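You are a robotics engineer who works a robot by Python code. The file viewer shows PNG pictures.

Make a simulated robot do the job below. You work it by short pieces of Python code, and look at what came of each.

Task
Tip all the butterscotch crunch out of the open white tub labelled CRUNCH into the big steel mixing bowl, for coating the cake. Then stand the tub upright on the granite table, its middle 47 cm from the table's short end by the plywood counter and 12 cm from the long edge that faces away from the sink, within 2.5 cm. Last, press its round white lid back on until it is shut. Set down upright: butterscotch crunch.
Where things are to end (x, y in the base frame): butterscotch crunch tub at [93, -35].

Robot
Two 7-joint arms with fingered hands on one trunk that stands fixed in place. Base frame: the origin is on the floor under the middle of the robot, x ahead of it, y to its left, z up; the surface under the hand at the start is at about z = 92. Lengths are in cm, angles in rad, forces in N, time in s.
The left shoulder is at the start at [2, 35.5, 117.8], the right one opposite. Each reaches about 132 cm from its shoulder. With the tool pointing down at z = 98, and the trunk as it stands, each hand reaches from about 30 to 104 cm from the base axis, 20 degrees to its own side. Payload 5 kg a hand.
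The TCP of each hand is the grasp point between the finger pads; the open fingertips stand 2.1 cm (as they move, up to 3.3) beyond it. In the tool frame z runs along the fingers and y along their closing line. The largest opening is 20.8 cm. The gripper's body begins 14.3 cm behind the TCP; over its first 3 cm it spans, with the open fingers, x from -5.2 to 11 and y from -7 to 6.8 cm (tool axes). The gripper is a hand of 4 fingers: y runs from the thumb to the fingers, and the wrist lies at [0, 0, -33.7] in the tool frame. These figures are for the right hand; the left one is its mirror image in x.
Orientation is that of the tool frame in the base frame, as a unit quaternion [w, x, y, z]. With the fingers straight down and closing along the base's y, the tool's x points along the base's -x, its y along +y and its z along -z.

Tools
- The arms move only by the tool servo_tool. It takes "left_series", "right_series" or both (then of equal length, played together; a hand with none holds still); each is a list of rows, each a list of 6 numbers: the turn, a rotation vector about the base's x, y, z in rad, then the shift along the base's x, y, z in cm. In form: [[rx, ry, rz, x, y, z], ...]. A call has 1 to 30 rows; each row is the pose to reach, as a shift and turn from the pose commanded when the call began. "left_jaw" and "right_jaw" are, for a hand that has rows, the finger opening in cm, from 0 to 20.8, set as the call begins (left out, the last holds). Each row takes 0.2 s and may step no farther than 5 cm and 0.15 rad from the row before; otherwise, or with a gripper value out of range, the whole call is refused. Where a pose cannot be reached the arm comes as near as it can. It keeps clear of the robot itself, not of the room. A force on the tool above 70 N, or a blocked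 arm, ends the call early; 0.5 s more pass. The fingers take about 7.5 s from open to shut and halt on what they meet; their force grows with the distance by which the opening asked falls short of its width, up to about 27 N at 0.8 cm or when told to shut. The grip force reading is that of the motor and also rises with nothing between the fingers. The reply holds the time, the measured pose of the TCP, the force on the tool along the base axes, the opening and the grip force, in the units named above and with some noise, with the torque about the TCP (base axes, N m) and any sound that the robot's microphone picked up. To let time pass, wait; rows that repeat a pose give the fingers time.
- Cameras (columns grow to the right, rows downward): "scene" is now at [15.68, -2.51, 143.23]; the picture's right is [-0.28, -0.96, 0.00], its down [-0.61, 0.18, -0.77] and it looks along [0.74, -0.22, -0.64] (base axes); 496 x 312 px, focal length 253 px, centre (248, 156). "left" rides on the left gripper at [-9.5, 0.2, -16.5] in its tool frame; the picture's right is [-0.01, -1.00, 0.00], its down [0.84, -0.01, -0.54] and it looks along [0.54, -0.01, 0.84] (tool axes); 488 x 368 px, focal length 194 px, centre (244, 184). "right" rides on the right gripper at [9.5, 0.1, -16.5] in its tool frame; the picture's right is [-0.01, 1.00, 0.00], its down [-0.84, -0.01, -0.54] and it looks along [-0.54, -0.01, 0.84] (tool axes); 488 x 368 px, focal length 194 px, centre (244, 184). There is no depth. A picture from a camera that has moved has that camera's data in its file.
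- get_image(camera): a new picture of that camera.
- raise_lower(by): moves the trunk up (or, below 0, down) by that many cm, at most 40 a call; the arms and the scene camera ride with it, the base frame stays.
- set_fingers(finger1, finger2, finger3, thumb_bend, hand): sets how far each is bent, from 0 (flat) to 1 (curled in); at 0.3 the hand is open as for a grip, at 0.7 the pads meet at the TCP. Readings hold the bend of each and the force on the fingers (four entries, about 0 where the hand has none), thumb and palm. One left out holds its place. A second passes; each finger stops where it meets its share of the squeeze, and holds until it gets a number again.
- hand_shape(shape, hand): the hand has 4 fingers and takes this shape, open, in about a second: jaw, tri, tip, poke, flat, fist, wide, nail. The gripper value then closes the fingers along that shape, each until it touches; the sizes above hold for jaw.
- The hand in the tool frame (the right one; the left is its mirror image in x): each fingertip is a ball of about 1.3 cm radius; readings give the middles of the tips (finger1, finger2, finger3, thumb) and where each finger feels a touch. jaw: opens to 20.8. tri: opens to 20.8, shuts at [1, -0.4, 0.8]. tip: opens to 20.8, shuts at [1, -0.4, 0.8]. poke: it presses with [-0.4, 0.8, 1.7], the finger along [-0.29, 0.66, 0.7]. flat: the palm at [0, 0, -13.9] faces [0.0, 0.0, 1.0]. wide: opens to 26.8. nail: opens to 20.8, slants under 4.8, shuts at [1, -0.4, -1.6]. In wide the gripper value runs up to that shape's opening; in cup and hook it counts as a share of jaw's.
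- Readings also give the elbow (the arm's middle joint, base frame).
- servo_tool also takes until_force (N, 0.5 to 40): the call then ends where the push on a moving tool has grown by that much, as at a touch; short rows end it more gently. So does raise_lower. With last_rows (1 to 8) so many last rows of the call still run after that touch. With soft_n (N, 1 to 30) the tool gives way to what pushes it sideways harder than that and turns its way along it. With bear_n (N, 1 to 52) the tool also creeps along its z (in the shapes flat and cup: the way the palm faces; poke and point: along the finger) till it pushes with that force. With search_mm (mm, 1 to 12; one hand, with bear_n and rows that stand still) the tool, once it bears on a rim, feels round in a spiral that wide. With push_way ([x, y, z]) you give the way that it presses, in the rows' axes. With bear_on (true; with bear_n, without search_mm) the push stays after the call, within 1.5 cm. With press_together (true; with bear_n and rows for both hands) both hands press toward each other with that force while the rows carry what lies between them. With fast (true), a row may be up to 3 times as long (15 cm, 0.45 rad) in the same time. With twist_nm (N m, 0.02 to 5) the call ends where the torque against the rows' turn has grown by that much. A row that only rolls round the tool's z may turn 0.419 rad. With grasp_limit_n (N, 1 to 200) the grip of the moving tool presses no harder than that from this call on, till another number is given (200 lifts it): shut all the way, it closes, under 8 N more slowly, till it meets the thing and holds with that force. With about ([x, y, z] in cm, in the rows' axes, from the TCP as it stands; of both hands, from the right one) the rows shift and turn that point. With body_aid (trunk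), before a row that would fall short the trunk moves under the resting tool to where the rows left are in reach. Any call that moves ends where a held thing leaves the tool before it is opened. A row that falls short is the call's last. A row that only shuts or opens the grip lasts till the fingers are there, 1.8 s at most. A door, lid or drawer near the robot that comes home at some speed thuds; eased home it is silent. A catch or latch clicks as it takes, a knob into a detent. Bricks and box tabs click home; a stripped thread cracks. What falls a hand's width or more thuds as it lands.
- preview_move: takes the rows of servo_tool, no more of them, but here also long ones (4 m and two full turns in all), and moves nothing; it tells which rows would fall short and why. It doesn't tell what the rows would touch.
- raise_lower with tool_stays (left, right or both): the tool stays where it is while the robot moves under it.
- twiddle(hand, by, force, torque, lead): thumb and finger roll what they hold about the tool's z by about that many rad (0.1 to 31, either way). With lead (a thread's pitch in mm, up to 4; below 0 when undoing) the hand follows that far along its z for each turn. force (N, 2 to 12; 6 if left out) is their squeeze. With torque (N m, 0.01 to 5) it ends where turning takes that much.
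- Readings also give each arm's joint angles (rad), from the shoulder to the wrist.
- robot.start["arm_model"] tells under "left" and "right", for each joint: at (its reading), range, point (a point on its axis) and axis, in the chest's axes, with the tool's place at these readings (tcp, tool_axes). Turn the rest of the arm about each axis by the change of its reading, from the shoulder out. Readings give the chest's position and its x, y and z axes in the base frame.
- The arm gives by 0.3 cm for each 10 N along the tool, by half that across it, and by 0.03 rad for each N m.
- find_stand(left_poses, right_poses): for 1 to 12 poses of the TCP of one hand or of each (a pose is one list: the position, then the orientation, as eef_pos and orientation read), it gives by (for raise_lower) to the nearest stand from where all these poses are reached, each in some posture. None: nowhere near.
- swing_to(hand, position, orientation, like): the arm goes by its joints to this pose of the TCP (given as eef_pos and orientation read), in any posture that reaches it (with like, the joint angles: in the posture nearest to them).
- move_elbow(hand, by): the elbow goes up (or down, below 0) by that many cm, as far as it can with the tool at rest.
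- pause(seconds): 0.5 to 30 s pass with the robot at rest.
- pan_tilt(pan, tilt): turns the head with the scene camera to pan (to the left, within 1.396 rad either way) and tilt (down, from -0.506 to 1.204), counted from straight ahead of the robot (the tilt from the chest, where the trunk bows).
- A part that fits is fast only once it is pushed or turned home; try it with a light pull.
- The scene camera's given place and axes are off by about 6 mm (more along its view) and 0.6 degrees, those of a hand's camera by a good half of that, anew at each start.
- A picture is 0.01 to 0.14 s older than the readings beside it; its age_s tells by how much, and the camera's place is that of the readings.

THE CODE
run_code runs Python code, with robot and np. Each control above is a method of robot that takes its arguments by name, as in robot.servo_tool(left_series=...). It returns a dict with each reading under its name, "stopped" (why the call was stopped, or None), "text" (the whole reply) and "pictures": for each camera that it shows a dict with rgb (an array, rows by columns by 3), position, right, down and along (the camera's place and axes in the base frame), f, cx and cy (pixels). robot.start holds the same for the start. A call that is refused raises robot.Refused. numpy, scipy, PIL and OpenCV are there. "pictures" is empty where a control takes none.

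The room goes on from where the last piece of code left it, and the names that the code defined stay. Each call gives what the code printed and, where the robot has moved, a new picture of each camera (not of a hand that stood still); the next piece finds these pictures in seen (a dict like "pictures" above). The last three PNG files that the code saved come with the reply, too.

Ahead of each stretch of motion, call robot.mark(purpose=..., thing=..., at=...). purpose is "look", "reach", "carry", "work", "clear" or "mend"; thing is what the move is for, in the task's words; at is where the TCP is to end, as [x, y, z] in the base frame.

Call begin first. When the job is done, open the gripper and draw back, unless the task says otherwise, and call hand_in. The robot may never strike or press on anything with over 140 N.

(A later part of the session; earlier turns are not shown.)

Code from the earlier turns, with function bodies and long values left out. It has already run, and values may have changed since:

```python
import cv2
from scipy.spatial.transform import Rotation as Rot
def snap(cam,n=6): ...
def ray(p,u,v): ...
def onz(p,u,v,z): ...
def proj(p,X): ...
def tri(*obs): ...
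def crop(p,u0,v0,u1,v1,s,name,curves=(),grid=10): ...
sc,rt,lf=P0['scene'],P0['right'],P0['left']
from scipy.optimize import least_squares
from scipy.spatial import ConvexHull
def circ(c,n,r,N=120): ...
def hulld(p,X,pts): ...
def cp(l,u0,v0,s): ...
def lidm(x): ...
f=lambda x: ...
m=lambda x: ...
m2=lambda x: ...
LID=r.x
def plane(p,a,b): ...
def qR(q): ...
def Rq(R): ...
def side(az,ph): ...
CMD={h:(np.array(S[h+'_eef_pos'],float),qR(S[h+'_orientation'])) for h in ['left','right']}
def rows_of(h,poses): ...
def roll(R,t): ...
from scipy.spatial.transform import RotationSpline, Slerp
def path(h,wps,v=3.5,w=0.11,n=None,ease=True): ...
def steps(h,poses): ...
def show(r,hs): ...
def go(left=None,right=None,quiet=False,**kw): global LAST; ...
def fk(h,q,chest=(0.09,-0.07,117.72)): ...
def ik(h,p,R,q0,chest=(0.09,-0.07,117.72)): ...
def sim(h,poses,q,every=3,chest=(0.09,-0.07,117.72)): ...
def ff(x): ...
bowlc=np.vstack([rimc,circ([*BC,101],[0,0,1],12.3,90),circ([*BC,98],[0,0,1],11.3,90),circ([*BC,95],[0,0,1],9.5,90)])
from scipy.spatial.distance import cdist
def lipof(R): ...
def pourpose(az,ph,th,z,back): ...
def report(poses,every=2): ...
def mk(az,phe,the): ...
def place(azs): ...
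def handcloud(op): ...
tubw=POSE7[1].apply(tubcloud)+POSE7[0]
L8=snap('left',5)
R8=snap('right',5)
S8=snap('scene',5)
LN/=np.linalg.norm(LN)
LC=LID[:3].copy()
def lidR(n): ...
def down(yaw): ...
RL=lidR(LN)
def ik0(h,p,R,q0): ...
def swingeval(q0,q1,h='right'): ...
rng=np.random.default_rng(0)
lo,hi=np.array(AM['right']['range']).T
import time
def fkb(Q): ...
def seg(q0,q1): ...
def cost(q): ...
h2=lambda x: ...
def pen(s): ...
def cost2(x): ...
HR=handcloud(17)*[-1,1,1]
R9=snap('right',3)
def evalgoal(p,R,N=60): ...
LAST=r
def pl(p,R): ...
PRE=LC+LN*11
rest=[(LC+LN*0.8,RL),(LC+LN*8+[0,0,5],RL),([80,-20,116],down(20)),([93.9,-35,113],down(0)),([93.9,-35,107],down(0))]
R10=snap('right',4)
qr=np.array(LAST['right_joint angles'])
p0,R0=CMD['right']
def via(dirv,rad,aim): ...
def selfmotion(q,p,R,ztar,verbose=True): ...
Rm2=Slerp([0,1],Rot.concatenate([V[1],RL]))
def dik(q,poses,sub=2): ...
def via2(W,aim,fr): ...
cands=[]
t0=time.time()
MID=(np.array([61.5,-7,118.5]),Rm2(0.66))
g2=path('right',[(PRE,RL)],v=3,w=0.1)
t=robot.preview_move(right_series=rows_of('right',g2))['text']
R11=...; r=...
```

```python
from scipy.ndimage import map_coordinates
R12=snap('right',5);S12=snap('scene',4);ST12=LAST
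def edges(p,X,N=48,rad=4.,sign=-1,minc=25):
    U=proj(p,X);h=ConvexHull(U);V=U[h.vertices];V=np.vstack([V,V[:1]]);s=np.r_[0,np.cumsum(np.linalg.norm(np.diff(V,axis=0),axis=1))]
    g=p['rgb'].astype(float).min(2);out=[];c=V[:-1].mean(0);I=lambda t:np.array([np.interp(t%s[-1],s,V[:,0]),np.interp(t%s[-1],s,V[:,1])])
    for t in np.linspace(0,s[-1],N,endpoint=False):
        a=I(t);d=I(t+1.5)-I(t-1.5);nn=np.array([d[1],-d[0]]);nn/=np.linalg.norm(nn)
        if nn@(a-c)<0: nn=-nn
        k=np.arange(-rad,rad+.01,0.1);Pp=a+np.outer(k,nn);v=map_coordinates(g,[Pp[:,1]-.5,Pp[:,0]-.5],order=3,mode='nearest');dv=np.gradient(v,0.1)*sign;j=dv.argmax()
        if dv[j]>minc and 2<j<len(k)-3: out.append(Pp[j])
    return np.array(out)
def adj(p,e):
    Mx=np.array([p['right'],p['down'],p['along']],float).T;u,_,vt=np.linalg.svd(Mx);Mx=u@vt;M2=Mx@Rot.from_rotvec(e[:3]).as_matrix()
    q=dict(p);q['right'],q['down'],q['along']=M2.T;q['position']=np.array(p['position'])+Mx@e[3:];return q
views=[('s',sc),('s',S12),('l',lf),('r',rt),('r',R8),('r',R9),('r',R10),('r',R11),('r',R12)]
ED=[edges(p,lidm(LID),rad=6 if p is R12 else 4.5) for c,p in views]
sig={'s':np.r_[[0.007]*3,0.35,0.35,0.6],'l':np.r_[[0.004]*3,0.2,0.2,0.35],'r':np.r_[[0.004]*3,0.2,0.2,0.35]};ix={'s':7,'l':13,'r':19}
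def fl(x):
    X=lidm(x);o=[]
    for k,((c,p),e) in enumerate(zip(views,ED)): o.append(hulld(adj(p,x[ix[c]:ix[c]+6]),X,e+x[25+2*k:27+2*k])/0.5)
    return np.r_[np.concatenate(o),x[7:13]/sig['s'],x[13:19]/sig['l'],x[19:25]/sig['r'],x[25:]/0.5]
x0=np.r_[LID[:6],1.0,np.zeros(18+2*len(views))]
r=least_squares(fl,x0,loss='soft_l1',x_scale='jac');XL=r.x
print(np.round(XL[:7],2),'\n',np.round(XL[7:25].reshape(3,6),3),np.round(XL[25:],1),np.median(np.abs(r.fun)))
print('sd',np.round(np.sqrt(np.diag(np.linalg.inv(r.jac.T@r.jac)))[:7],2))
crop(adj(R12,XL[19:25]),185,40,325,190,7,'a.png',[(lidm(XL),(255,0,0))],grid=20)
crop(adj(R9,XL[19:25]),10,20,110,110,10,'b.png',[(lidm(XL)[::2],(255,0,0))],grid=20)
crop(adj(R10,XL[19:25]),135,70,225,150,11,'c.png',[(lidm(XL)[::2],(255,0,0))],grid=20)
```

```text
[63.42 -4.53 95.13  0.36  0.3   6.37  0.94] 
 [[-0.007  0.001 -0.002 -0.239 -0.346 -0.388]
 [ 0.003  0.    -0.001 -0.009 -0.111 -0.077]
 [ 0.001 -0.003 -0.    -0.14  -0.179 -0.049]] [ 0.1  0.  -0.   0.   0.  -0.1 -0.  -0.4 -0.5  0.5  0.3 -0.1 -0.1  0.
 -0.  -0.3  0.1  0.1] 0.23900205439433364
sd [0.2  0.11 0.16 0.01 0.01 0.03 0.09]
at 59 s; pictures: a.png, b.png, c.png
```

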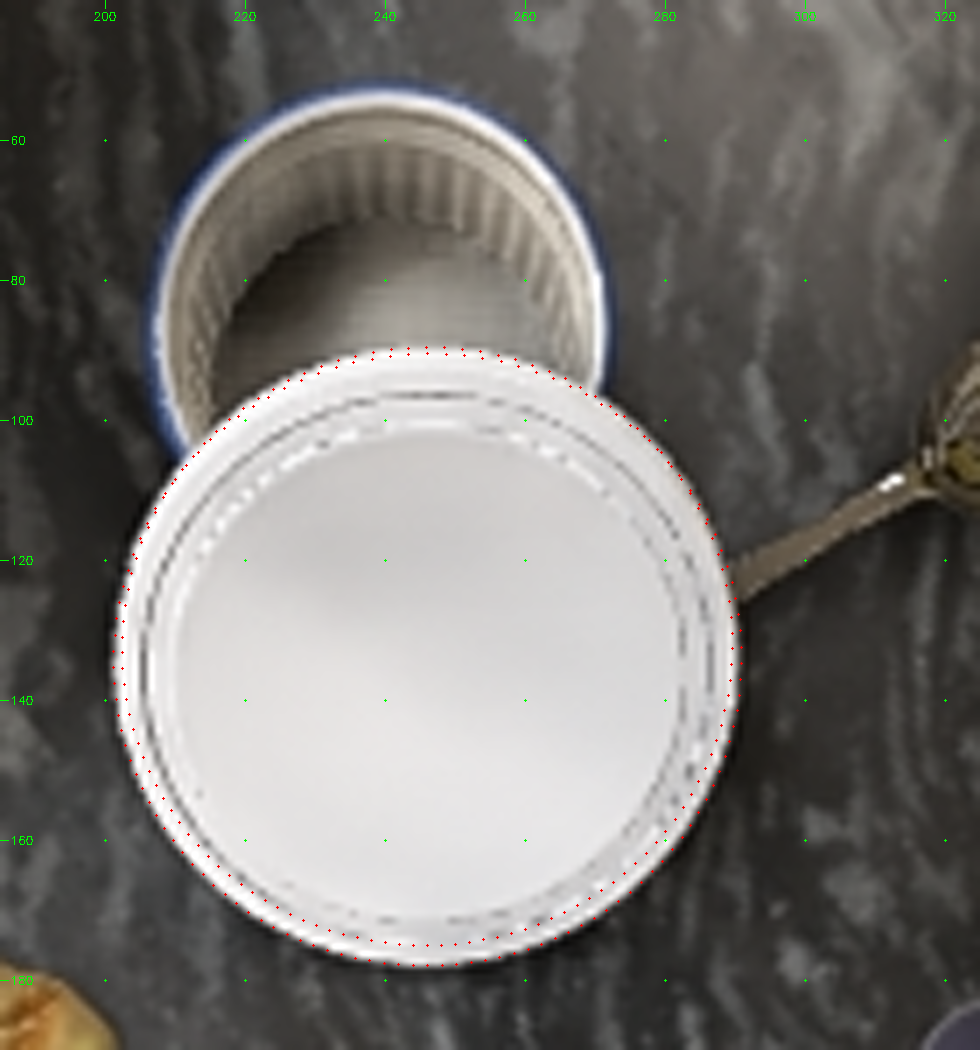

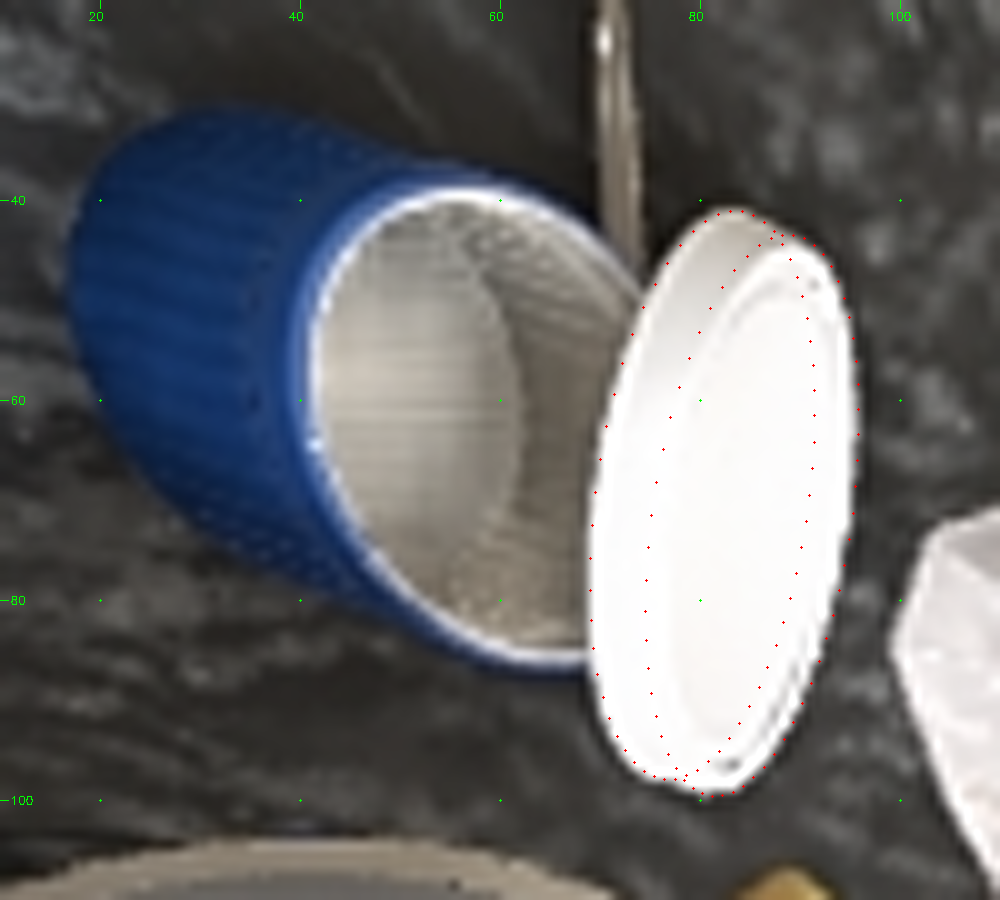

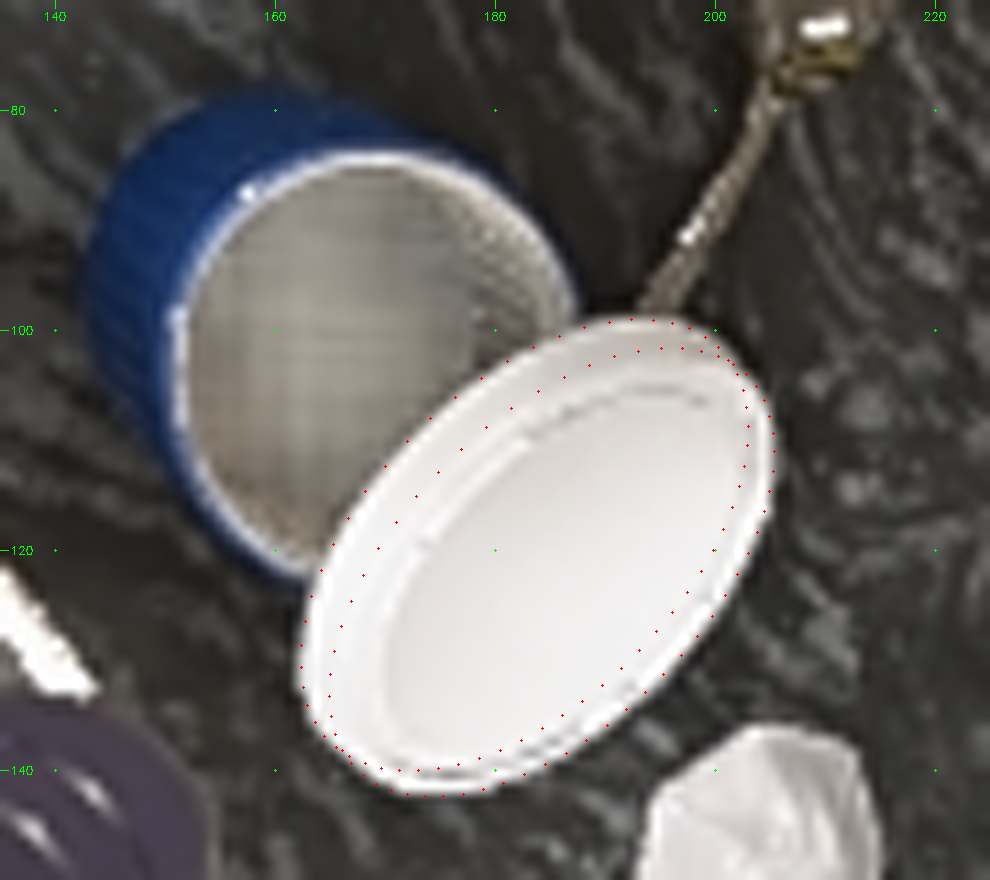

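```python
LC=XL[:3].copy();LN=np.array([*XL[3:5],1]);LN/=np.linalg.norm(LN);RL=lidR(LN)
off=np.array(LAST['right_eef_pos'])-CMD['right'][0];print(off)
GL=LC+LN*0.85
g3=path('right',[(GL-off*0.6,RL)],n=8)
print(steps('right',g3),robot.preview_move(right_series=rows_of('right',g3))['text'])
r=go(right=g3,right_jaw=14.0)
R13=snap('right',3);S13=snap('scene',3)
pm,Rmm=np.array(r['right_eef_pos']),qR(r['right_orientation']);print('lid in tool',Rmm.inv().apply(LC-pm),Rmm.inv().apply(LN))
crop(adj(R13,XL[19:25]),130,60,370,260,4,'a.png',[(lidm(XL),(255,0,0))],grid=20)
crop(adj(S13,XL[7:13]),150,130,270,230,9,'b.png',[(lidm(XL)[::2],(255,0,0))],grid=20)
```

```text
[ 0.21722413 -0.02764529 -0.07189175]
(8, np.float64(1.67), 0.002) every row is in reach
right fingertips at the last pose, as now bent (base frame): [[55.7, 0.7, 96.4], [59.7, 4.1, 93.9], [71.3, -9.7, 93.9], [67.3, -13.2, 96.3]]
t 60.9 stopped None
right {'eef_pos': [63.79, -4.08, 95.89], 'orientation': [-0.206, -0.332, 0.918, -0.074], 'contact_force': [0.7, 0.2, 0.1], 'moment': [0.03, 0.01, -0.02], 'gripper_width': 13.83, 'finger_force': 0.0, 'shape': 'jaw', 'bend': [0.43, 0.43, 0.43, 0.44], 'finger forces': [0.0, 0.0, 0.1, 0.0, 0.1, 0.0], 'fingertips': [[2.96, 8.24, 0.83], [-2.97, 8.23, 0.9], [-2.81, -8.33, 0.87], [2.93, -8.27, 0.8]], 'joint angles': [1.944, 0.04, -1.976, 1.257, -0.92, 1.752, 1.957], 'elbow': [49.98, -34.18, 135.32]}
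right joints allow a turn about the tool's z of [1.222, -5.061]
chest position [0.06, -0.01, 117.95]
lid in tool [ 0.19048678 -0.11001607  0.92901843] [ 0.00589224  0.00213226 -0.99998037]
at 61 s; pictures: scene, right, a.png, b.png
```

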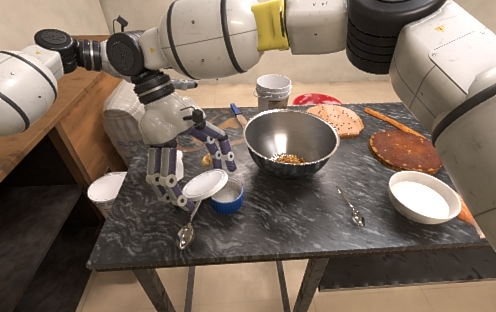

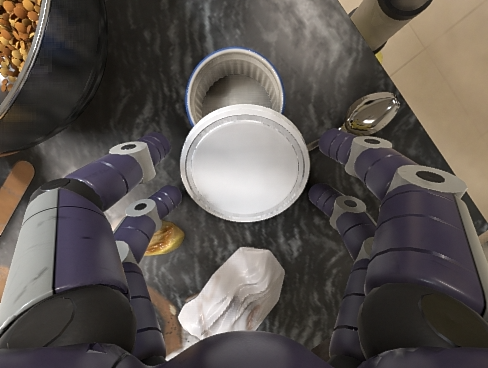

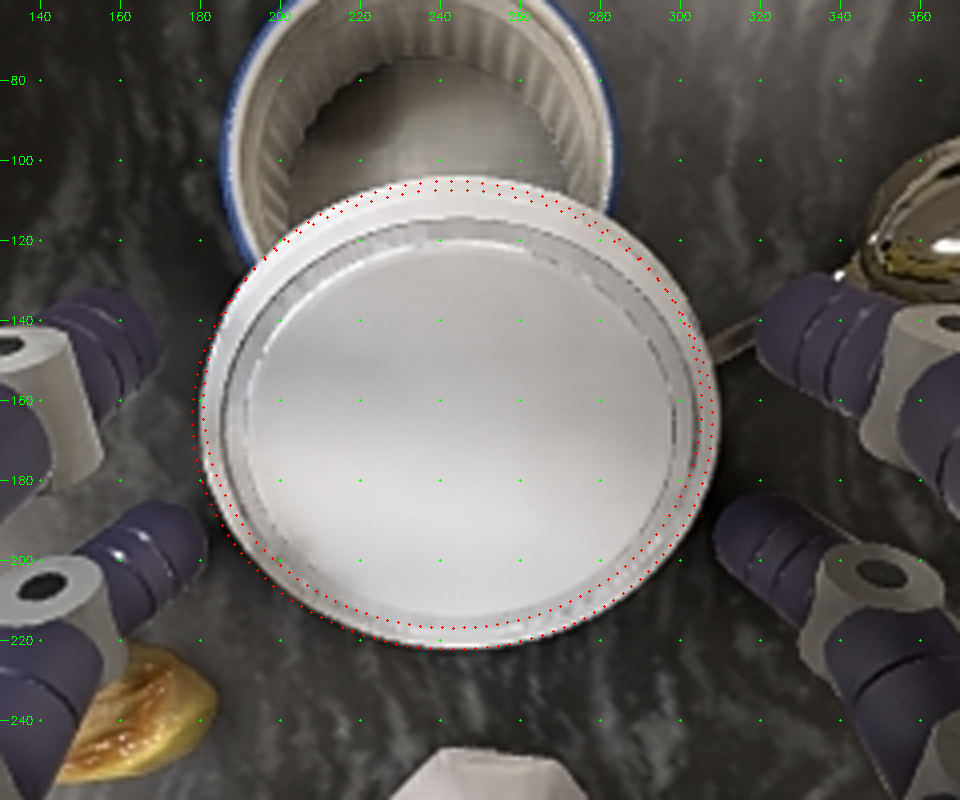

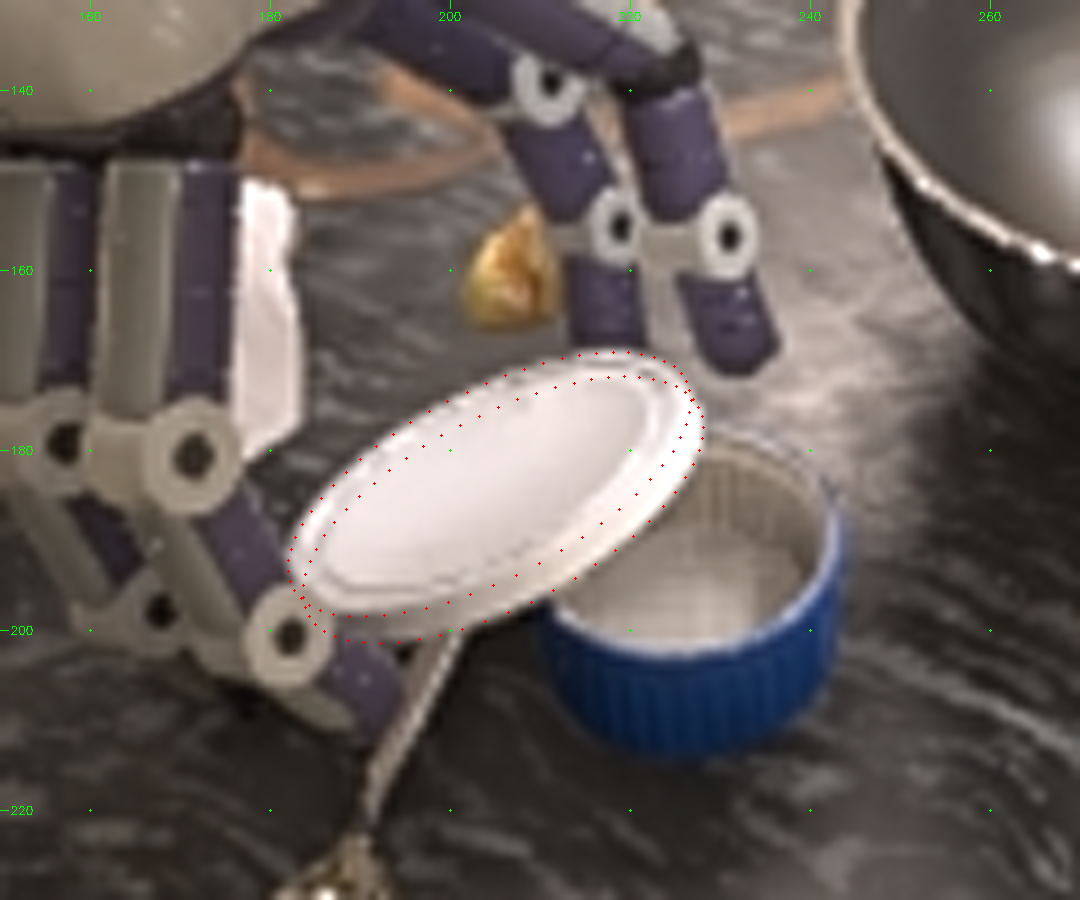

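```python
pc=CMD['right'][0]+RL.apply([0.2,-0.03,0.12])
r=go(right=[(pc,RL)]*6,right_jaw=9,grasp_limit_n=18)
```

```text
t 62.2 stopped None
right {'eef_pos': [63.56, -4.32, 95.89], 'orientation': [-0.206, -0.332, 0.918, -0.074], 'contact_force': [-0.5, -0.8, 0.3], 'mean force': [-0.14, -0.03, -0.02], 'moment': [0.02, 0.0, 0.0], 'gripper_width': 11.05, 'finger_force': 18.4, 'shape': 'jaw', 'bend': [0.51, 0.49, 0.48, 0.48], 'finger forces': [12.9, 14.6, 17.0, 0.0, 9.4, 0.0], 'fingertips': [[2.87, 6.25, 0.82], [-2.94, 6.67, 0.8], [-2.92, -6.96, 0.8], [2.93, -6.98, 0.7]], 'touch': [[2.57, 5.32, 0.78], [-2.82, 5.61, 0.74], [-2.61, -6.12, 0.86], [2.27, -6.19, 0.8]], 'joint angles': [1.946, 0.047, -1.976, 1.267, -0.92, 1.751, 1.958], 'elbow': [49.98, -34.46, 135.29]}
right joints allow a turn about the tool's z of [1.222, -5.061]
chest position [0.05, -0.01, 117.95]
at 62 s; pictures: scene, right
```

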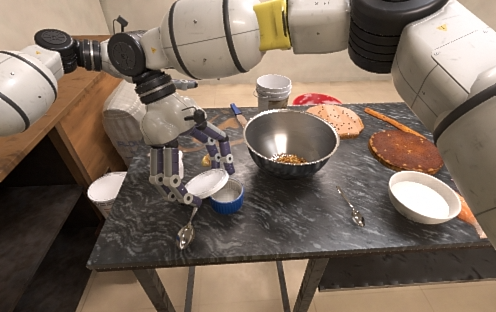

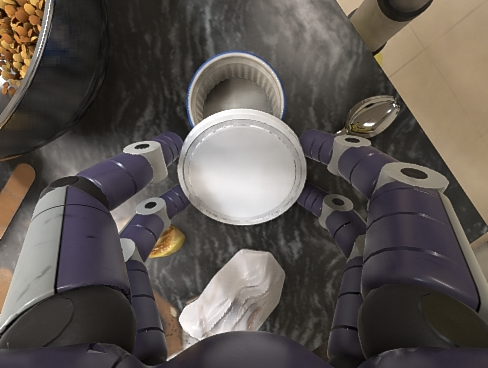

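```python
R14=snap('right',3)
RD=down(0);HOV=np.array([93.6,-34.9,111.3]);Rs=Slerp([0,1],Rot.concatenate([RL,RD]))
k1=path('right',[(pc+LN*4+[0,0,2],RL),([70,-6,112],Rs(0.3)),([87,-27,114.5],Rs(0.9)),(HOV,RD)],v=3,w=0.09)
t=robot.preview_move(right_series=rows_of('right',k1))['text'];print(steps('right',k1),t)
HL=np.vstack([handcloud(11)*[-1,1,1],circ([0,0,1.4],[0,0,1],6.4,30)])
cl=[round(float(min(cdist(R.apply(HL)+p,bowlc).min(),cdist(R.apply(HL)+p,tubw).min())),1) for p,R in k1];print(cl)
assert min(cl)>1.5 and 'every row' in t
robot.mark(purpose='carry',thing='round white lid',at=[93.6,-34.9,108.0])
r=go(right=k1)
L15=snap('left',6);R15=snap('right',6);S15=snap('scene',6);ST15=LAST
crop(L15,255,50,360,150,10,'a.png');crop(S15,240,45,310,110,15,'b.png');crop(R15,150,60,340,240,5,'c.png',grid=20)
```

```text
(21, np.float64(3.45), 0.078) every row is in reach
right fingertips at the last pose, as now bent (base frame): [[90.9, -28.6, 110.4], [96.7, -28.2, 110.4], [96.7, -41.9, 110.4], [90.8, -41.9, 110.4]]
[3.4, 3.6, 3.6, 3.8, 4.9, 6.6, 7.5, 7.5, 7.6, 7.7, 7.9, 8.1, 8.0, 6.0, 5.0, 5.2, 5.2, 4.4, 3.3, 2.4, 2.1]
t 67.2 stopped None
right {'eef_pos': [93.68, -34.83, 111.32], 'orientation': [-0.002, 0.002, 1.0, -0.001], 'contact_force': [0.2, 0.4, 0.2], 'moment': [0.02, -0.02, 0.0], 'gripper_width': 11.04, 'finger_force': 18.1, 'shape': 'jaw', 'bend': [0.51, 0.49, 0.48, 0.48], 'finger forces': [12.9, 14.6, 17.1, 0.0, 9.5, 0.1], 'fingertips': [[2.94, 6.21, 0.74], [-2.94, 6.67, 0.8], [-2.92, -6.96, 0.8], [2.93, -6.98, 0.7]], 'touch': [[2.65, 5.2, 0.79], [-2.74, 5.71, 0.84], [-2.6, -6.08, 0.82], [2.28, -6.2, 0.85]], 'joint angles': [1.993, 0.251, -2.054, 0.607, -1.042, 1.71, 1.868], 'elbow': [48.41, -44.94, 136.88]}
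right joints allow a turn about the tool's z of [1.222, -4.887]
chest position [0.09, -0.03, 117.75]
at 67 s; pictures: scene, right, a.png, b.png, c.png
```

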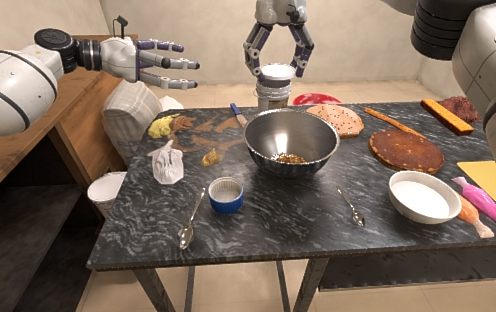

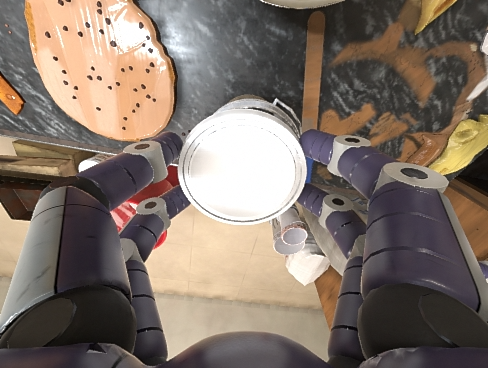

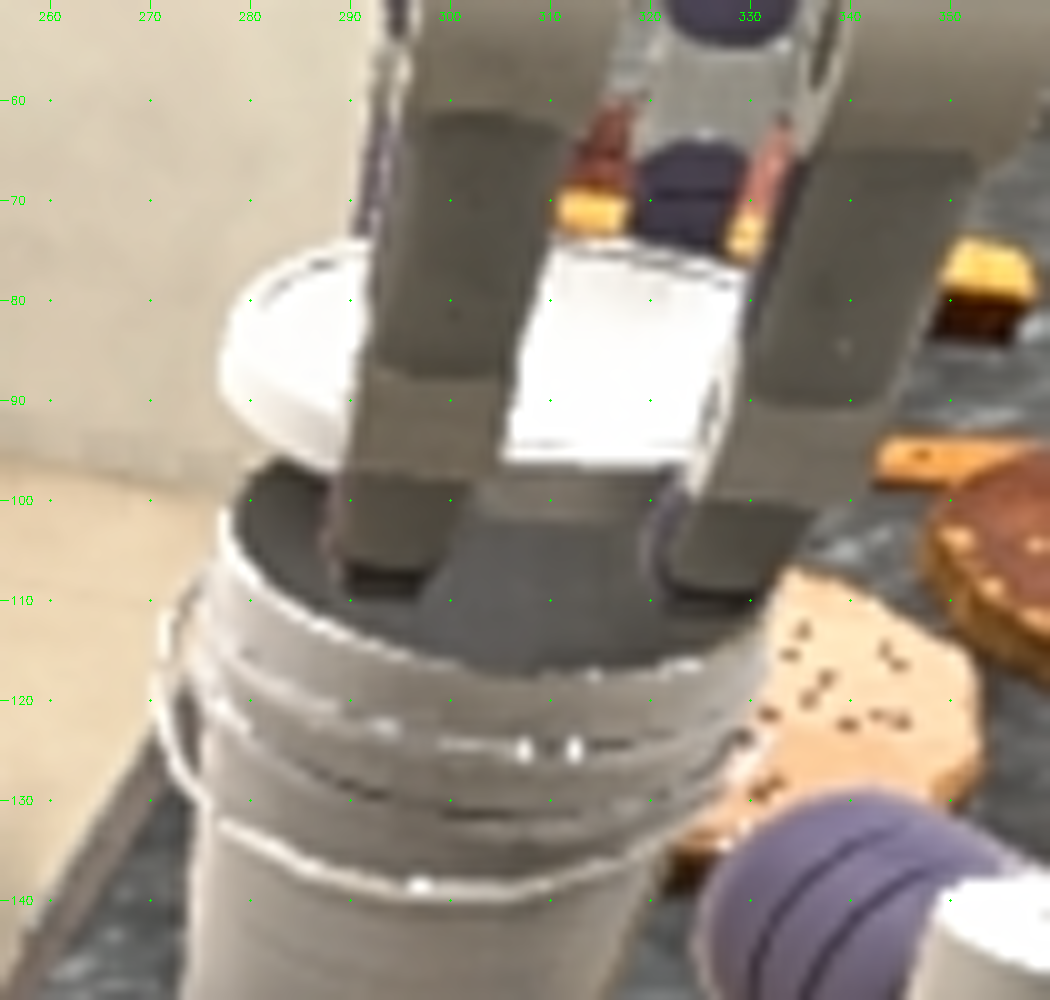

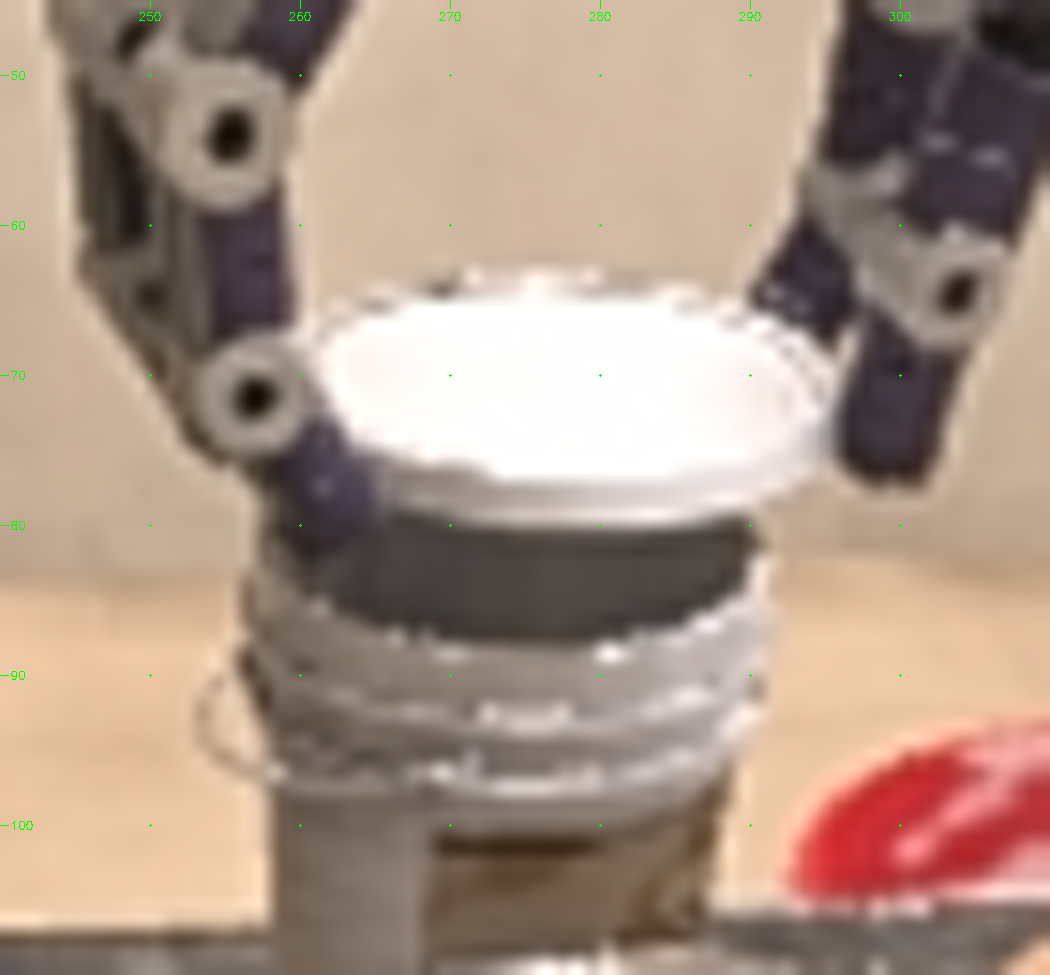

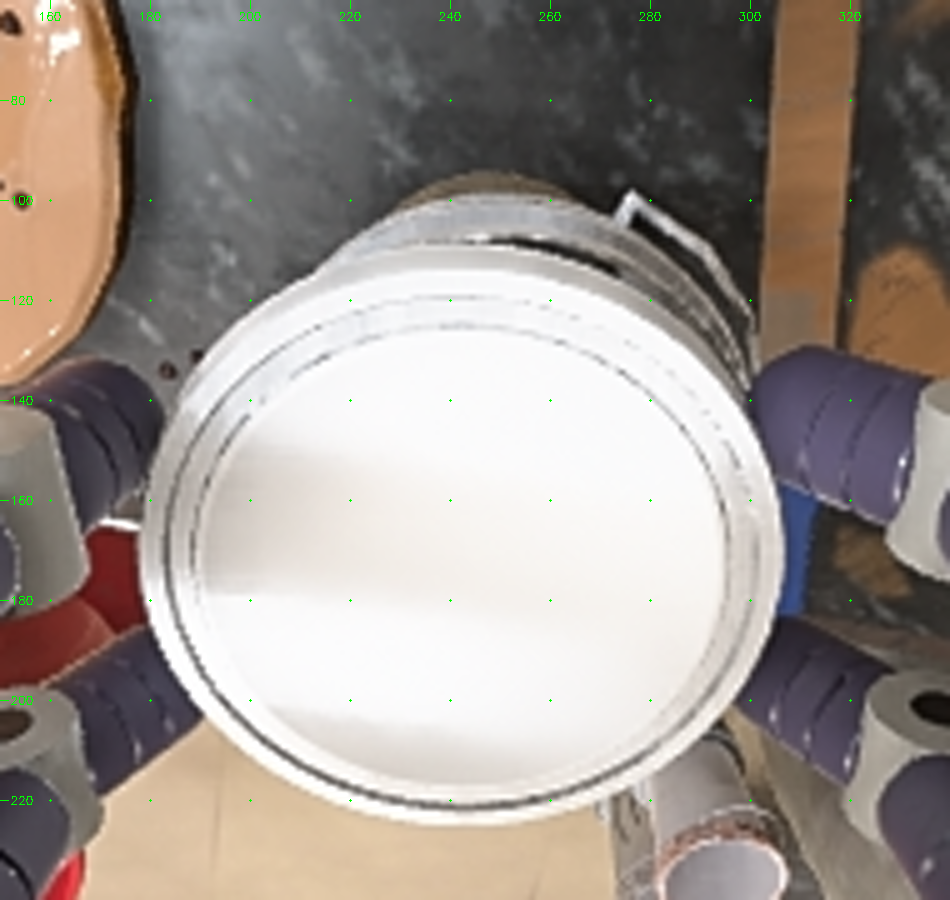

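```python
def shift(A,B,u0,v0,u1,v1):
    a=cv2.cvtColor(A['rgb'],cv2.COLOR_RGB2GRAY).astype(np.float32);b=cv2.cvtColor(B['rgb'],cv2.COLOR_RGB2GRAY).astype(np.float32)
    w=np.eye(2,3,dtype=np.float32);_,w=cv2.findTransformECC(a[v0:v1,u0:u1],b[v0:v1,u0:u1],w,cv2.MOTION_TRANSLATION,(3,100,1e-6),None,1);return w[:,2]
dl=shift(L8,L15,225,150,320,200);ds=shift(S8,S15,225,98,335,130);print(dl,ds)
rim_l=cp([(182,190),(205,140),(290,98),(420,82),(560,93),(690,135),(780,200),(805,255),(775,315),(690,355),(560,367),(430,355),(310,322),(215,262)],260,85,11)+dl
rim_s=cp([(197,258),(225,200),(320,162),(450,145),(580,155),(690,192),(755,250),(752,305),(700,350),(600,380),(480,388),(360,370),(260,335)],245,65,16)+ds
ll=cp([(218,365),(228,320),(265,280),(320,250),(360,238),(560,233),(650,243),(740,268),(230,400),(280,445),(330,470),(500,517),(580,523),(630,523)],255,50,10)
ls=cp([(310,345),(360,305),(440,280),(540,268),(640,275),(740,298),(810,345),(838,400),(825,460),(760,503),(680,522),(590,528),(490,522),(400,505)],240,45,15)
lr=cp([(139,540),(155,445),(205,360),(300,280),(440,243),(580,262),(680,325),(750,410),(783,540),(765,640),(700,740),(600,802),(470,826),(340,808),(235,750),(165,655)],150,60,5)
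rim_r=cp([(470,234),(540,237),(600,255),(650,286)],150,60,5);fl_r=cp([(320,268),(370,222),(430,198),(490,193),(560,203),(620,228),(680,272)],150,60,5)
def lid2(x):
    n=np.array([x[3],x[4],1.]);n/=np.linalg.norm(n);return np.r_[circ(x[:3]+n*x[6]/2,n,x[5]-0.12),circ(x[:3]-n*x[6]/2,n,x[5])]
def fj(x):
    s_,l_,r_=adj(S15,x[13:19]),adj(L15,x[19:25]),adj(R15,x[25:31]);X=lid2(x);T=circ(x[7:10],[0,0,1],x[10]);F=circ([x[7],x[8],x[11]],[0,0,1],x[12])
    return np.r_[np.r_[hulld(s_,X,ls),hulld(l_,X,ll),hulld(r_,X,lr),hulld(s_,T,rim_s),hulld(l_,T,rim_l),hulld(r_,T,rim_r),hulld(r_,F,fl_r)]/0.4,(x[13:19]-XL[7:13])/sig['s'],(x[19:25]-XL[13:19])/sig['l'],(x[25:31]-XL[19:25])/sig['r'],(x[9]-x[11]-1.8)/0.3,(x[12]-6.35)/0.2,(x[2]-110.5)/0.2]
r=least_squares(fj,np.r_[93.9,-35.1,110.5,0,0,6.4,1.1,93.6,-34.9,107.3,6.05,105.5,6.35,XL[7:25]],x_scale='jac',loss='soft_l1');XJ=r.x
print(np.round(XJ[:7],3),np.round(XJ[7:13],2),np.median(np.abs(r.fun)));print('offset tub-lid',XJ[7:10]-XJ[:3])
cv_=[(lid2(XJ)[::2],(255,0,0)),(circ(XJ[7:10],[0,0,1],XJ[10],60),(0,0,255))]
crop(adj(L15,XJ[19:25]),255,50,360,150,10,'a.png',cv_);crop(adj(S15,XJ[13:19]),240,45,310,110,15,'b.png',cv_);crop(adj(R15,XJ[25:31]),150,60,340,240,5,'c.png',cv_,grid=20)
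```

```text
[0.46049988 0.1213733 ] [-0.3909426  -0.05456933]
[ 9.38170e+01 -3.53030e+01  1.10693e+02  4.00000e-03  1.00000e-03
  6.44500e+00  8.88000e-01] [ 93.84 -34.69 107.14   6.05 104.97   6.46] 0.4510898465336055
offset tub-lid [ 0.02691677  0.60885678 -3.55343687]
at 67 s; pictures: a.png, b.png, c.png
```

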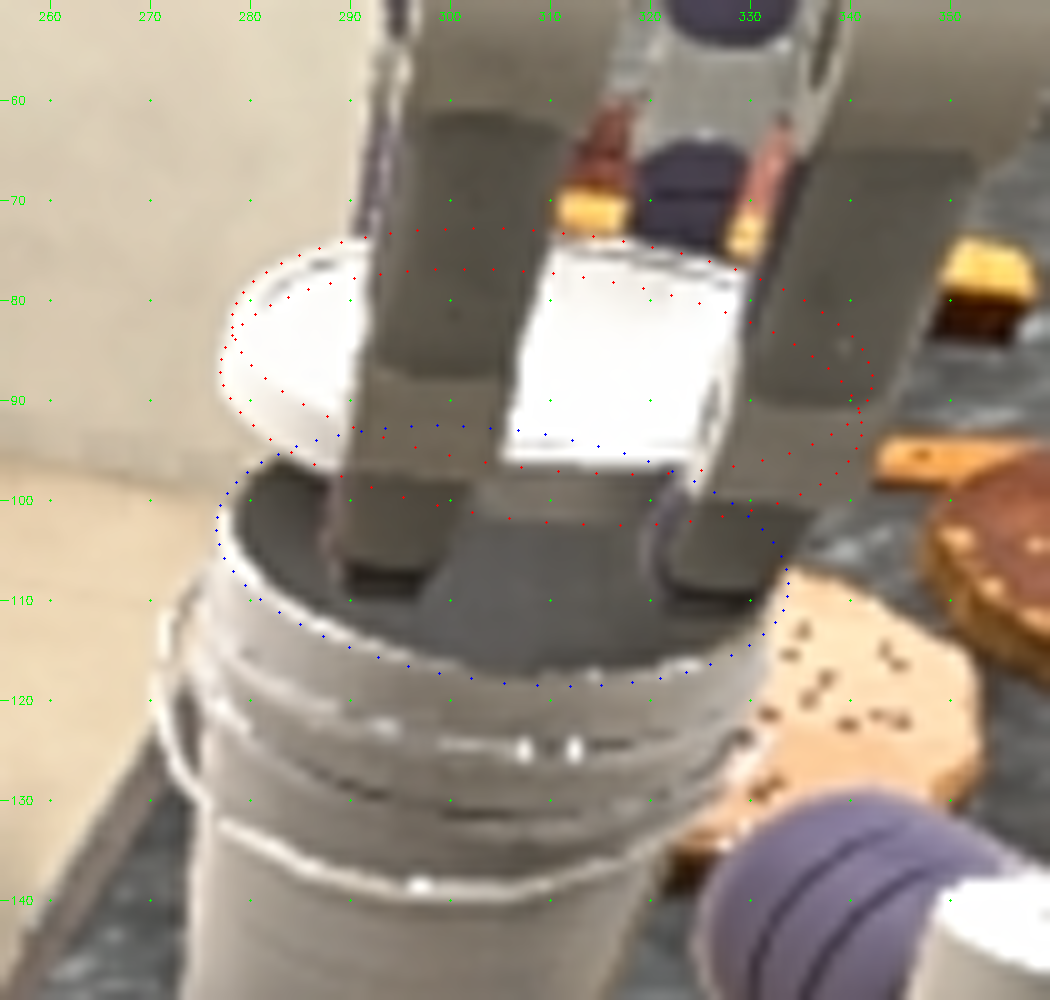

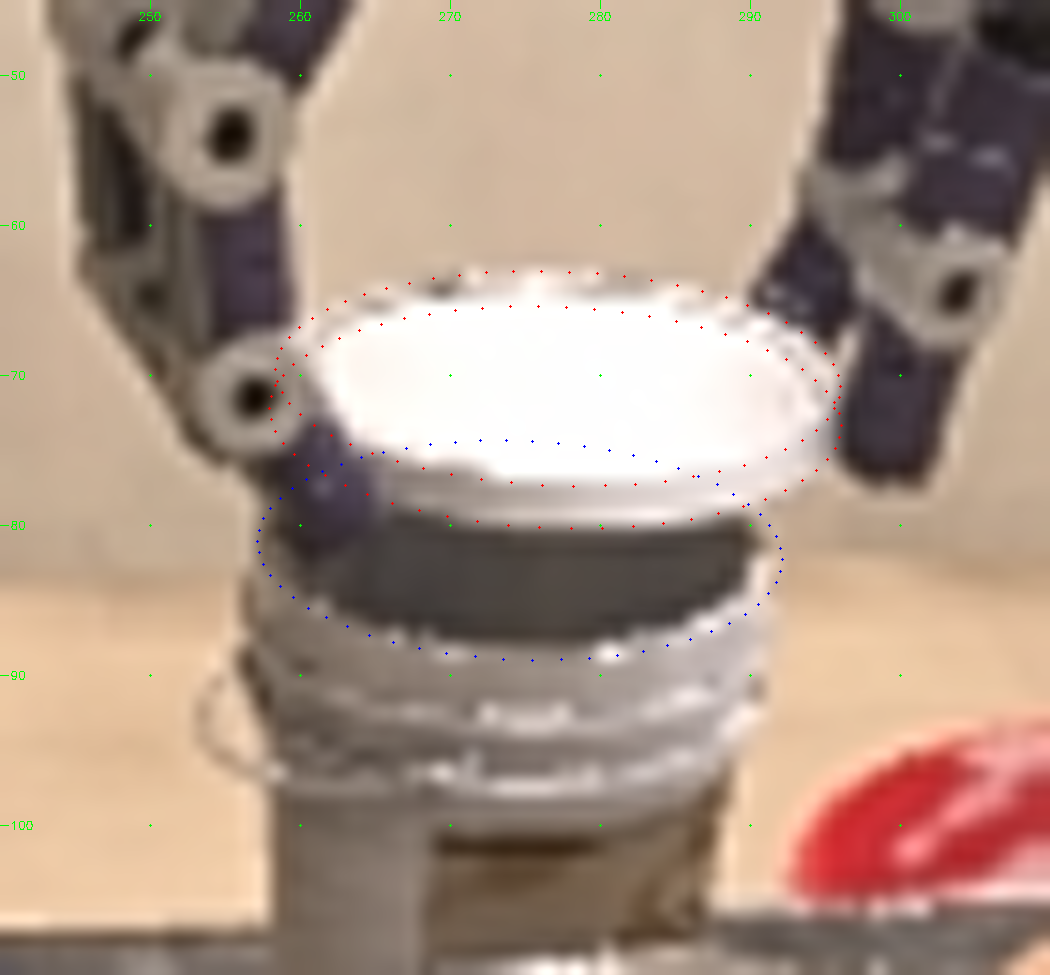

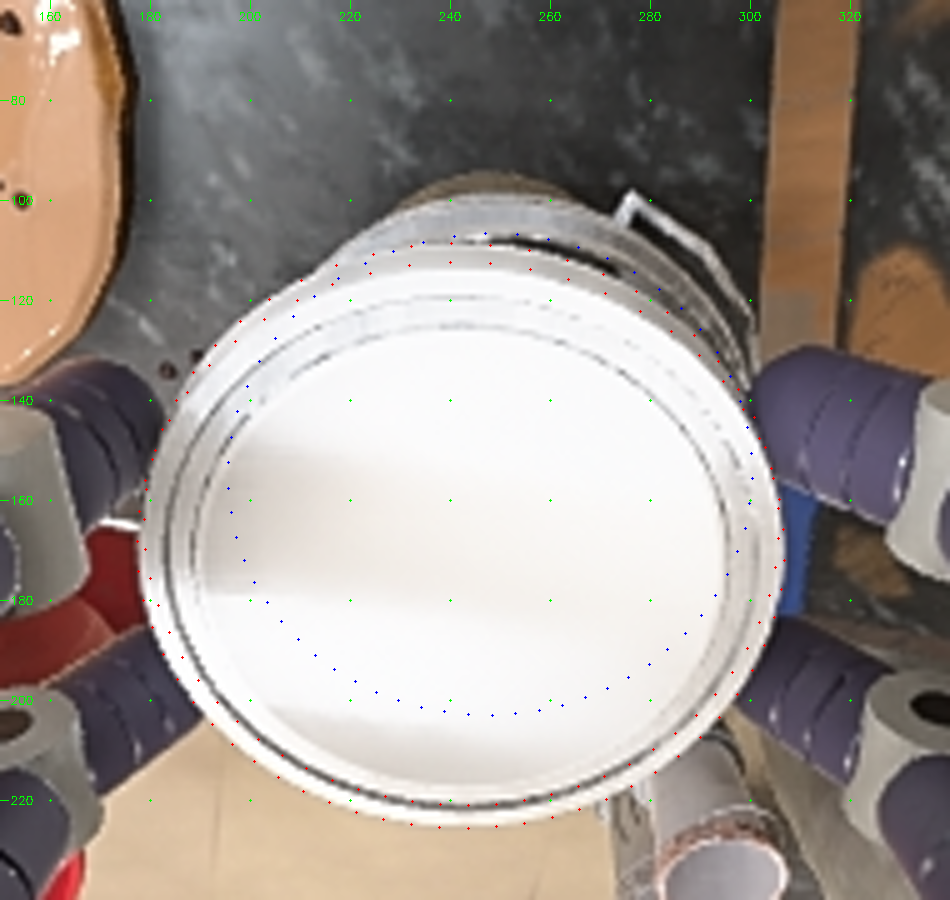

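```python
A=HOV+[0.0,0.6,-2.5]
r=go(right=[(HOV+[0,0.3,-0.6],RD),(HOV+[0,0.55,-1.4],RD),(HOV+[0,0.6,-2.1],RD),(A,RD)]+[(A+[0,0,-0.2*i],RD) for i in range(1,12)],until_force=8)
L16=snap('left',4);R16=snap('right',4);S16=snap('scene',4)
dd=np.array(r['right_eef_pos'])-ST15['right_eef_pos'];print(dd)
cv_=[(lid2(XJ)[::2]+dd,(255,0,0)),(circ(XJ[7:10],[0,0,1],XJ[10],60),(0,0,255))]
crop(adj(L16,XJ[19:25]),255,60,360,160,10,'a.png',cv_);crop(adj(S16,XJ[13:19]),240,50,310,115,15,'b.png',cv_);crop(adj(R16,XJ[25:31]),150,60,340,240,5,'c.png',cv_,grid=20)
```

```text
t 70.0 stopped stopped in row 10 (right hand): the force on the tool changed by as much as was asked; the commanded pose now lies on the row's line, as far along as the tool got
right {'eef_pos': [93.76, -34.18, 108.22], 'orientation': [-0.003, 0.003, 1.0, 0.006], 'contact_force': [-0.1, -0.3, 2.8], 'moment': [0.0, 0.11, 0.04], 'gripper_width': 11.04, 'finger_force': 18.4, 'shape': 'jaw', 'bend': [0.51, 0.49, 0.48, 0.48], 'finger forces': [14.3, 14.9, 18.3, 0.1, 10.1, 0.0], 'fingertips': [[2.94, 6.21, 0.74], [-2.94, 6.67, 0.8], [-2.92, -6.96, 0.8], [2.93, -6.98, 0.7]], 'touch': [[2.51, 5.31, 0.8], [-2.77, 5.72, 0.76], [-2.57, -6.05, 0.84], [2.42, -6.19, 0.83]], 'joint angles': [1.974, 0.281, -2.047, 0.674, -1.044, 1.662, 1.901], 'elbow': [48.53, -46.44, 136.07]}
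right joints allow a turn about the tool's z of [1.047, -4.887]
chest position [0.06, -0.01, 117.75]
stopped in row 10 (right hand) the force on the tool changed by as much as was asked; the commanded pose now lies on the row's line, as far along as the tool got
[ 0.08  0.65 -3.1 ]
at 70 s; pictures: scene, right, a.png, b.png, c.png
```

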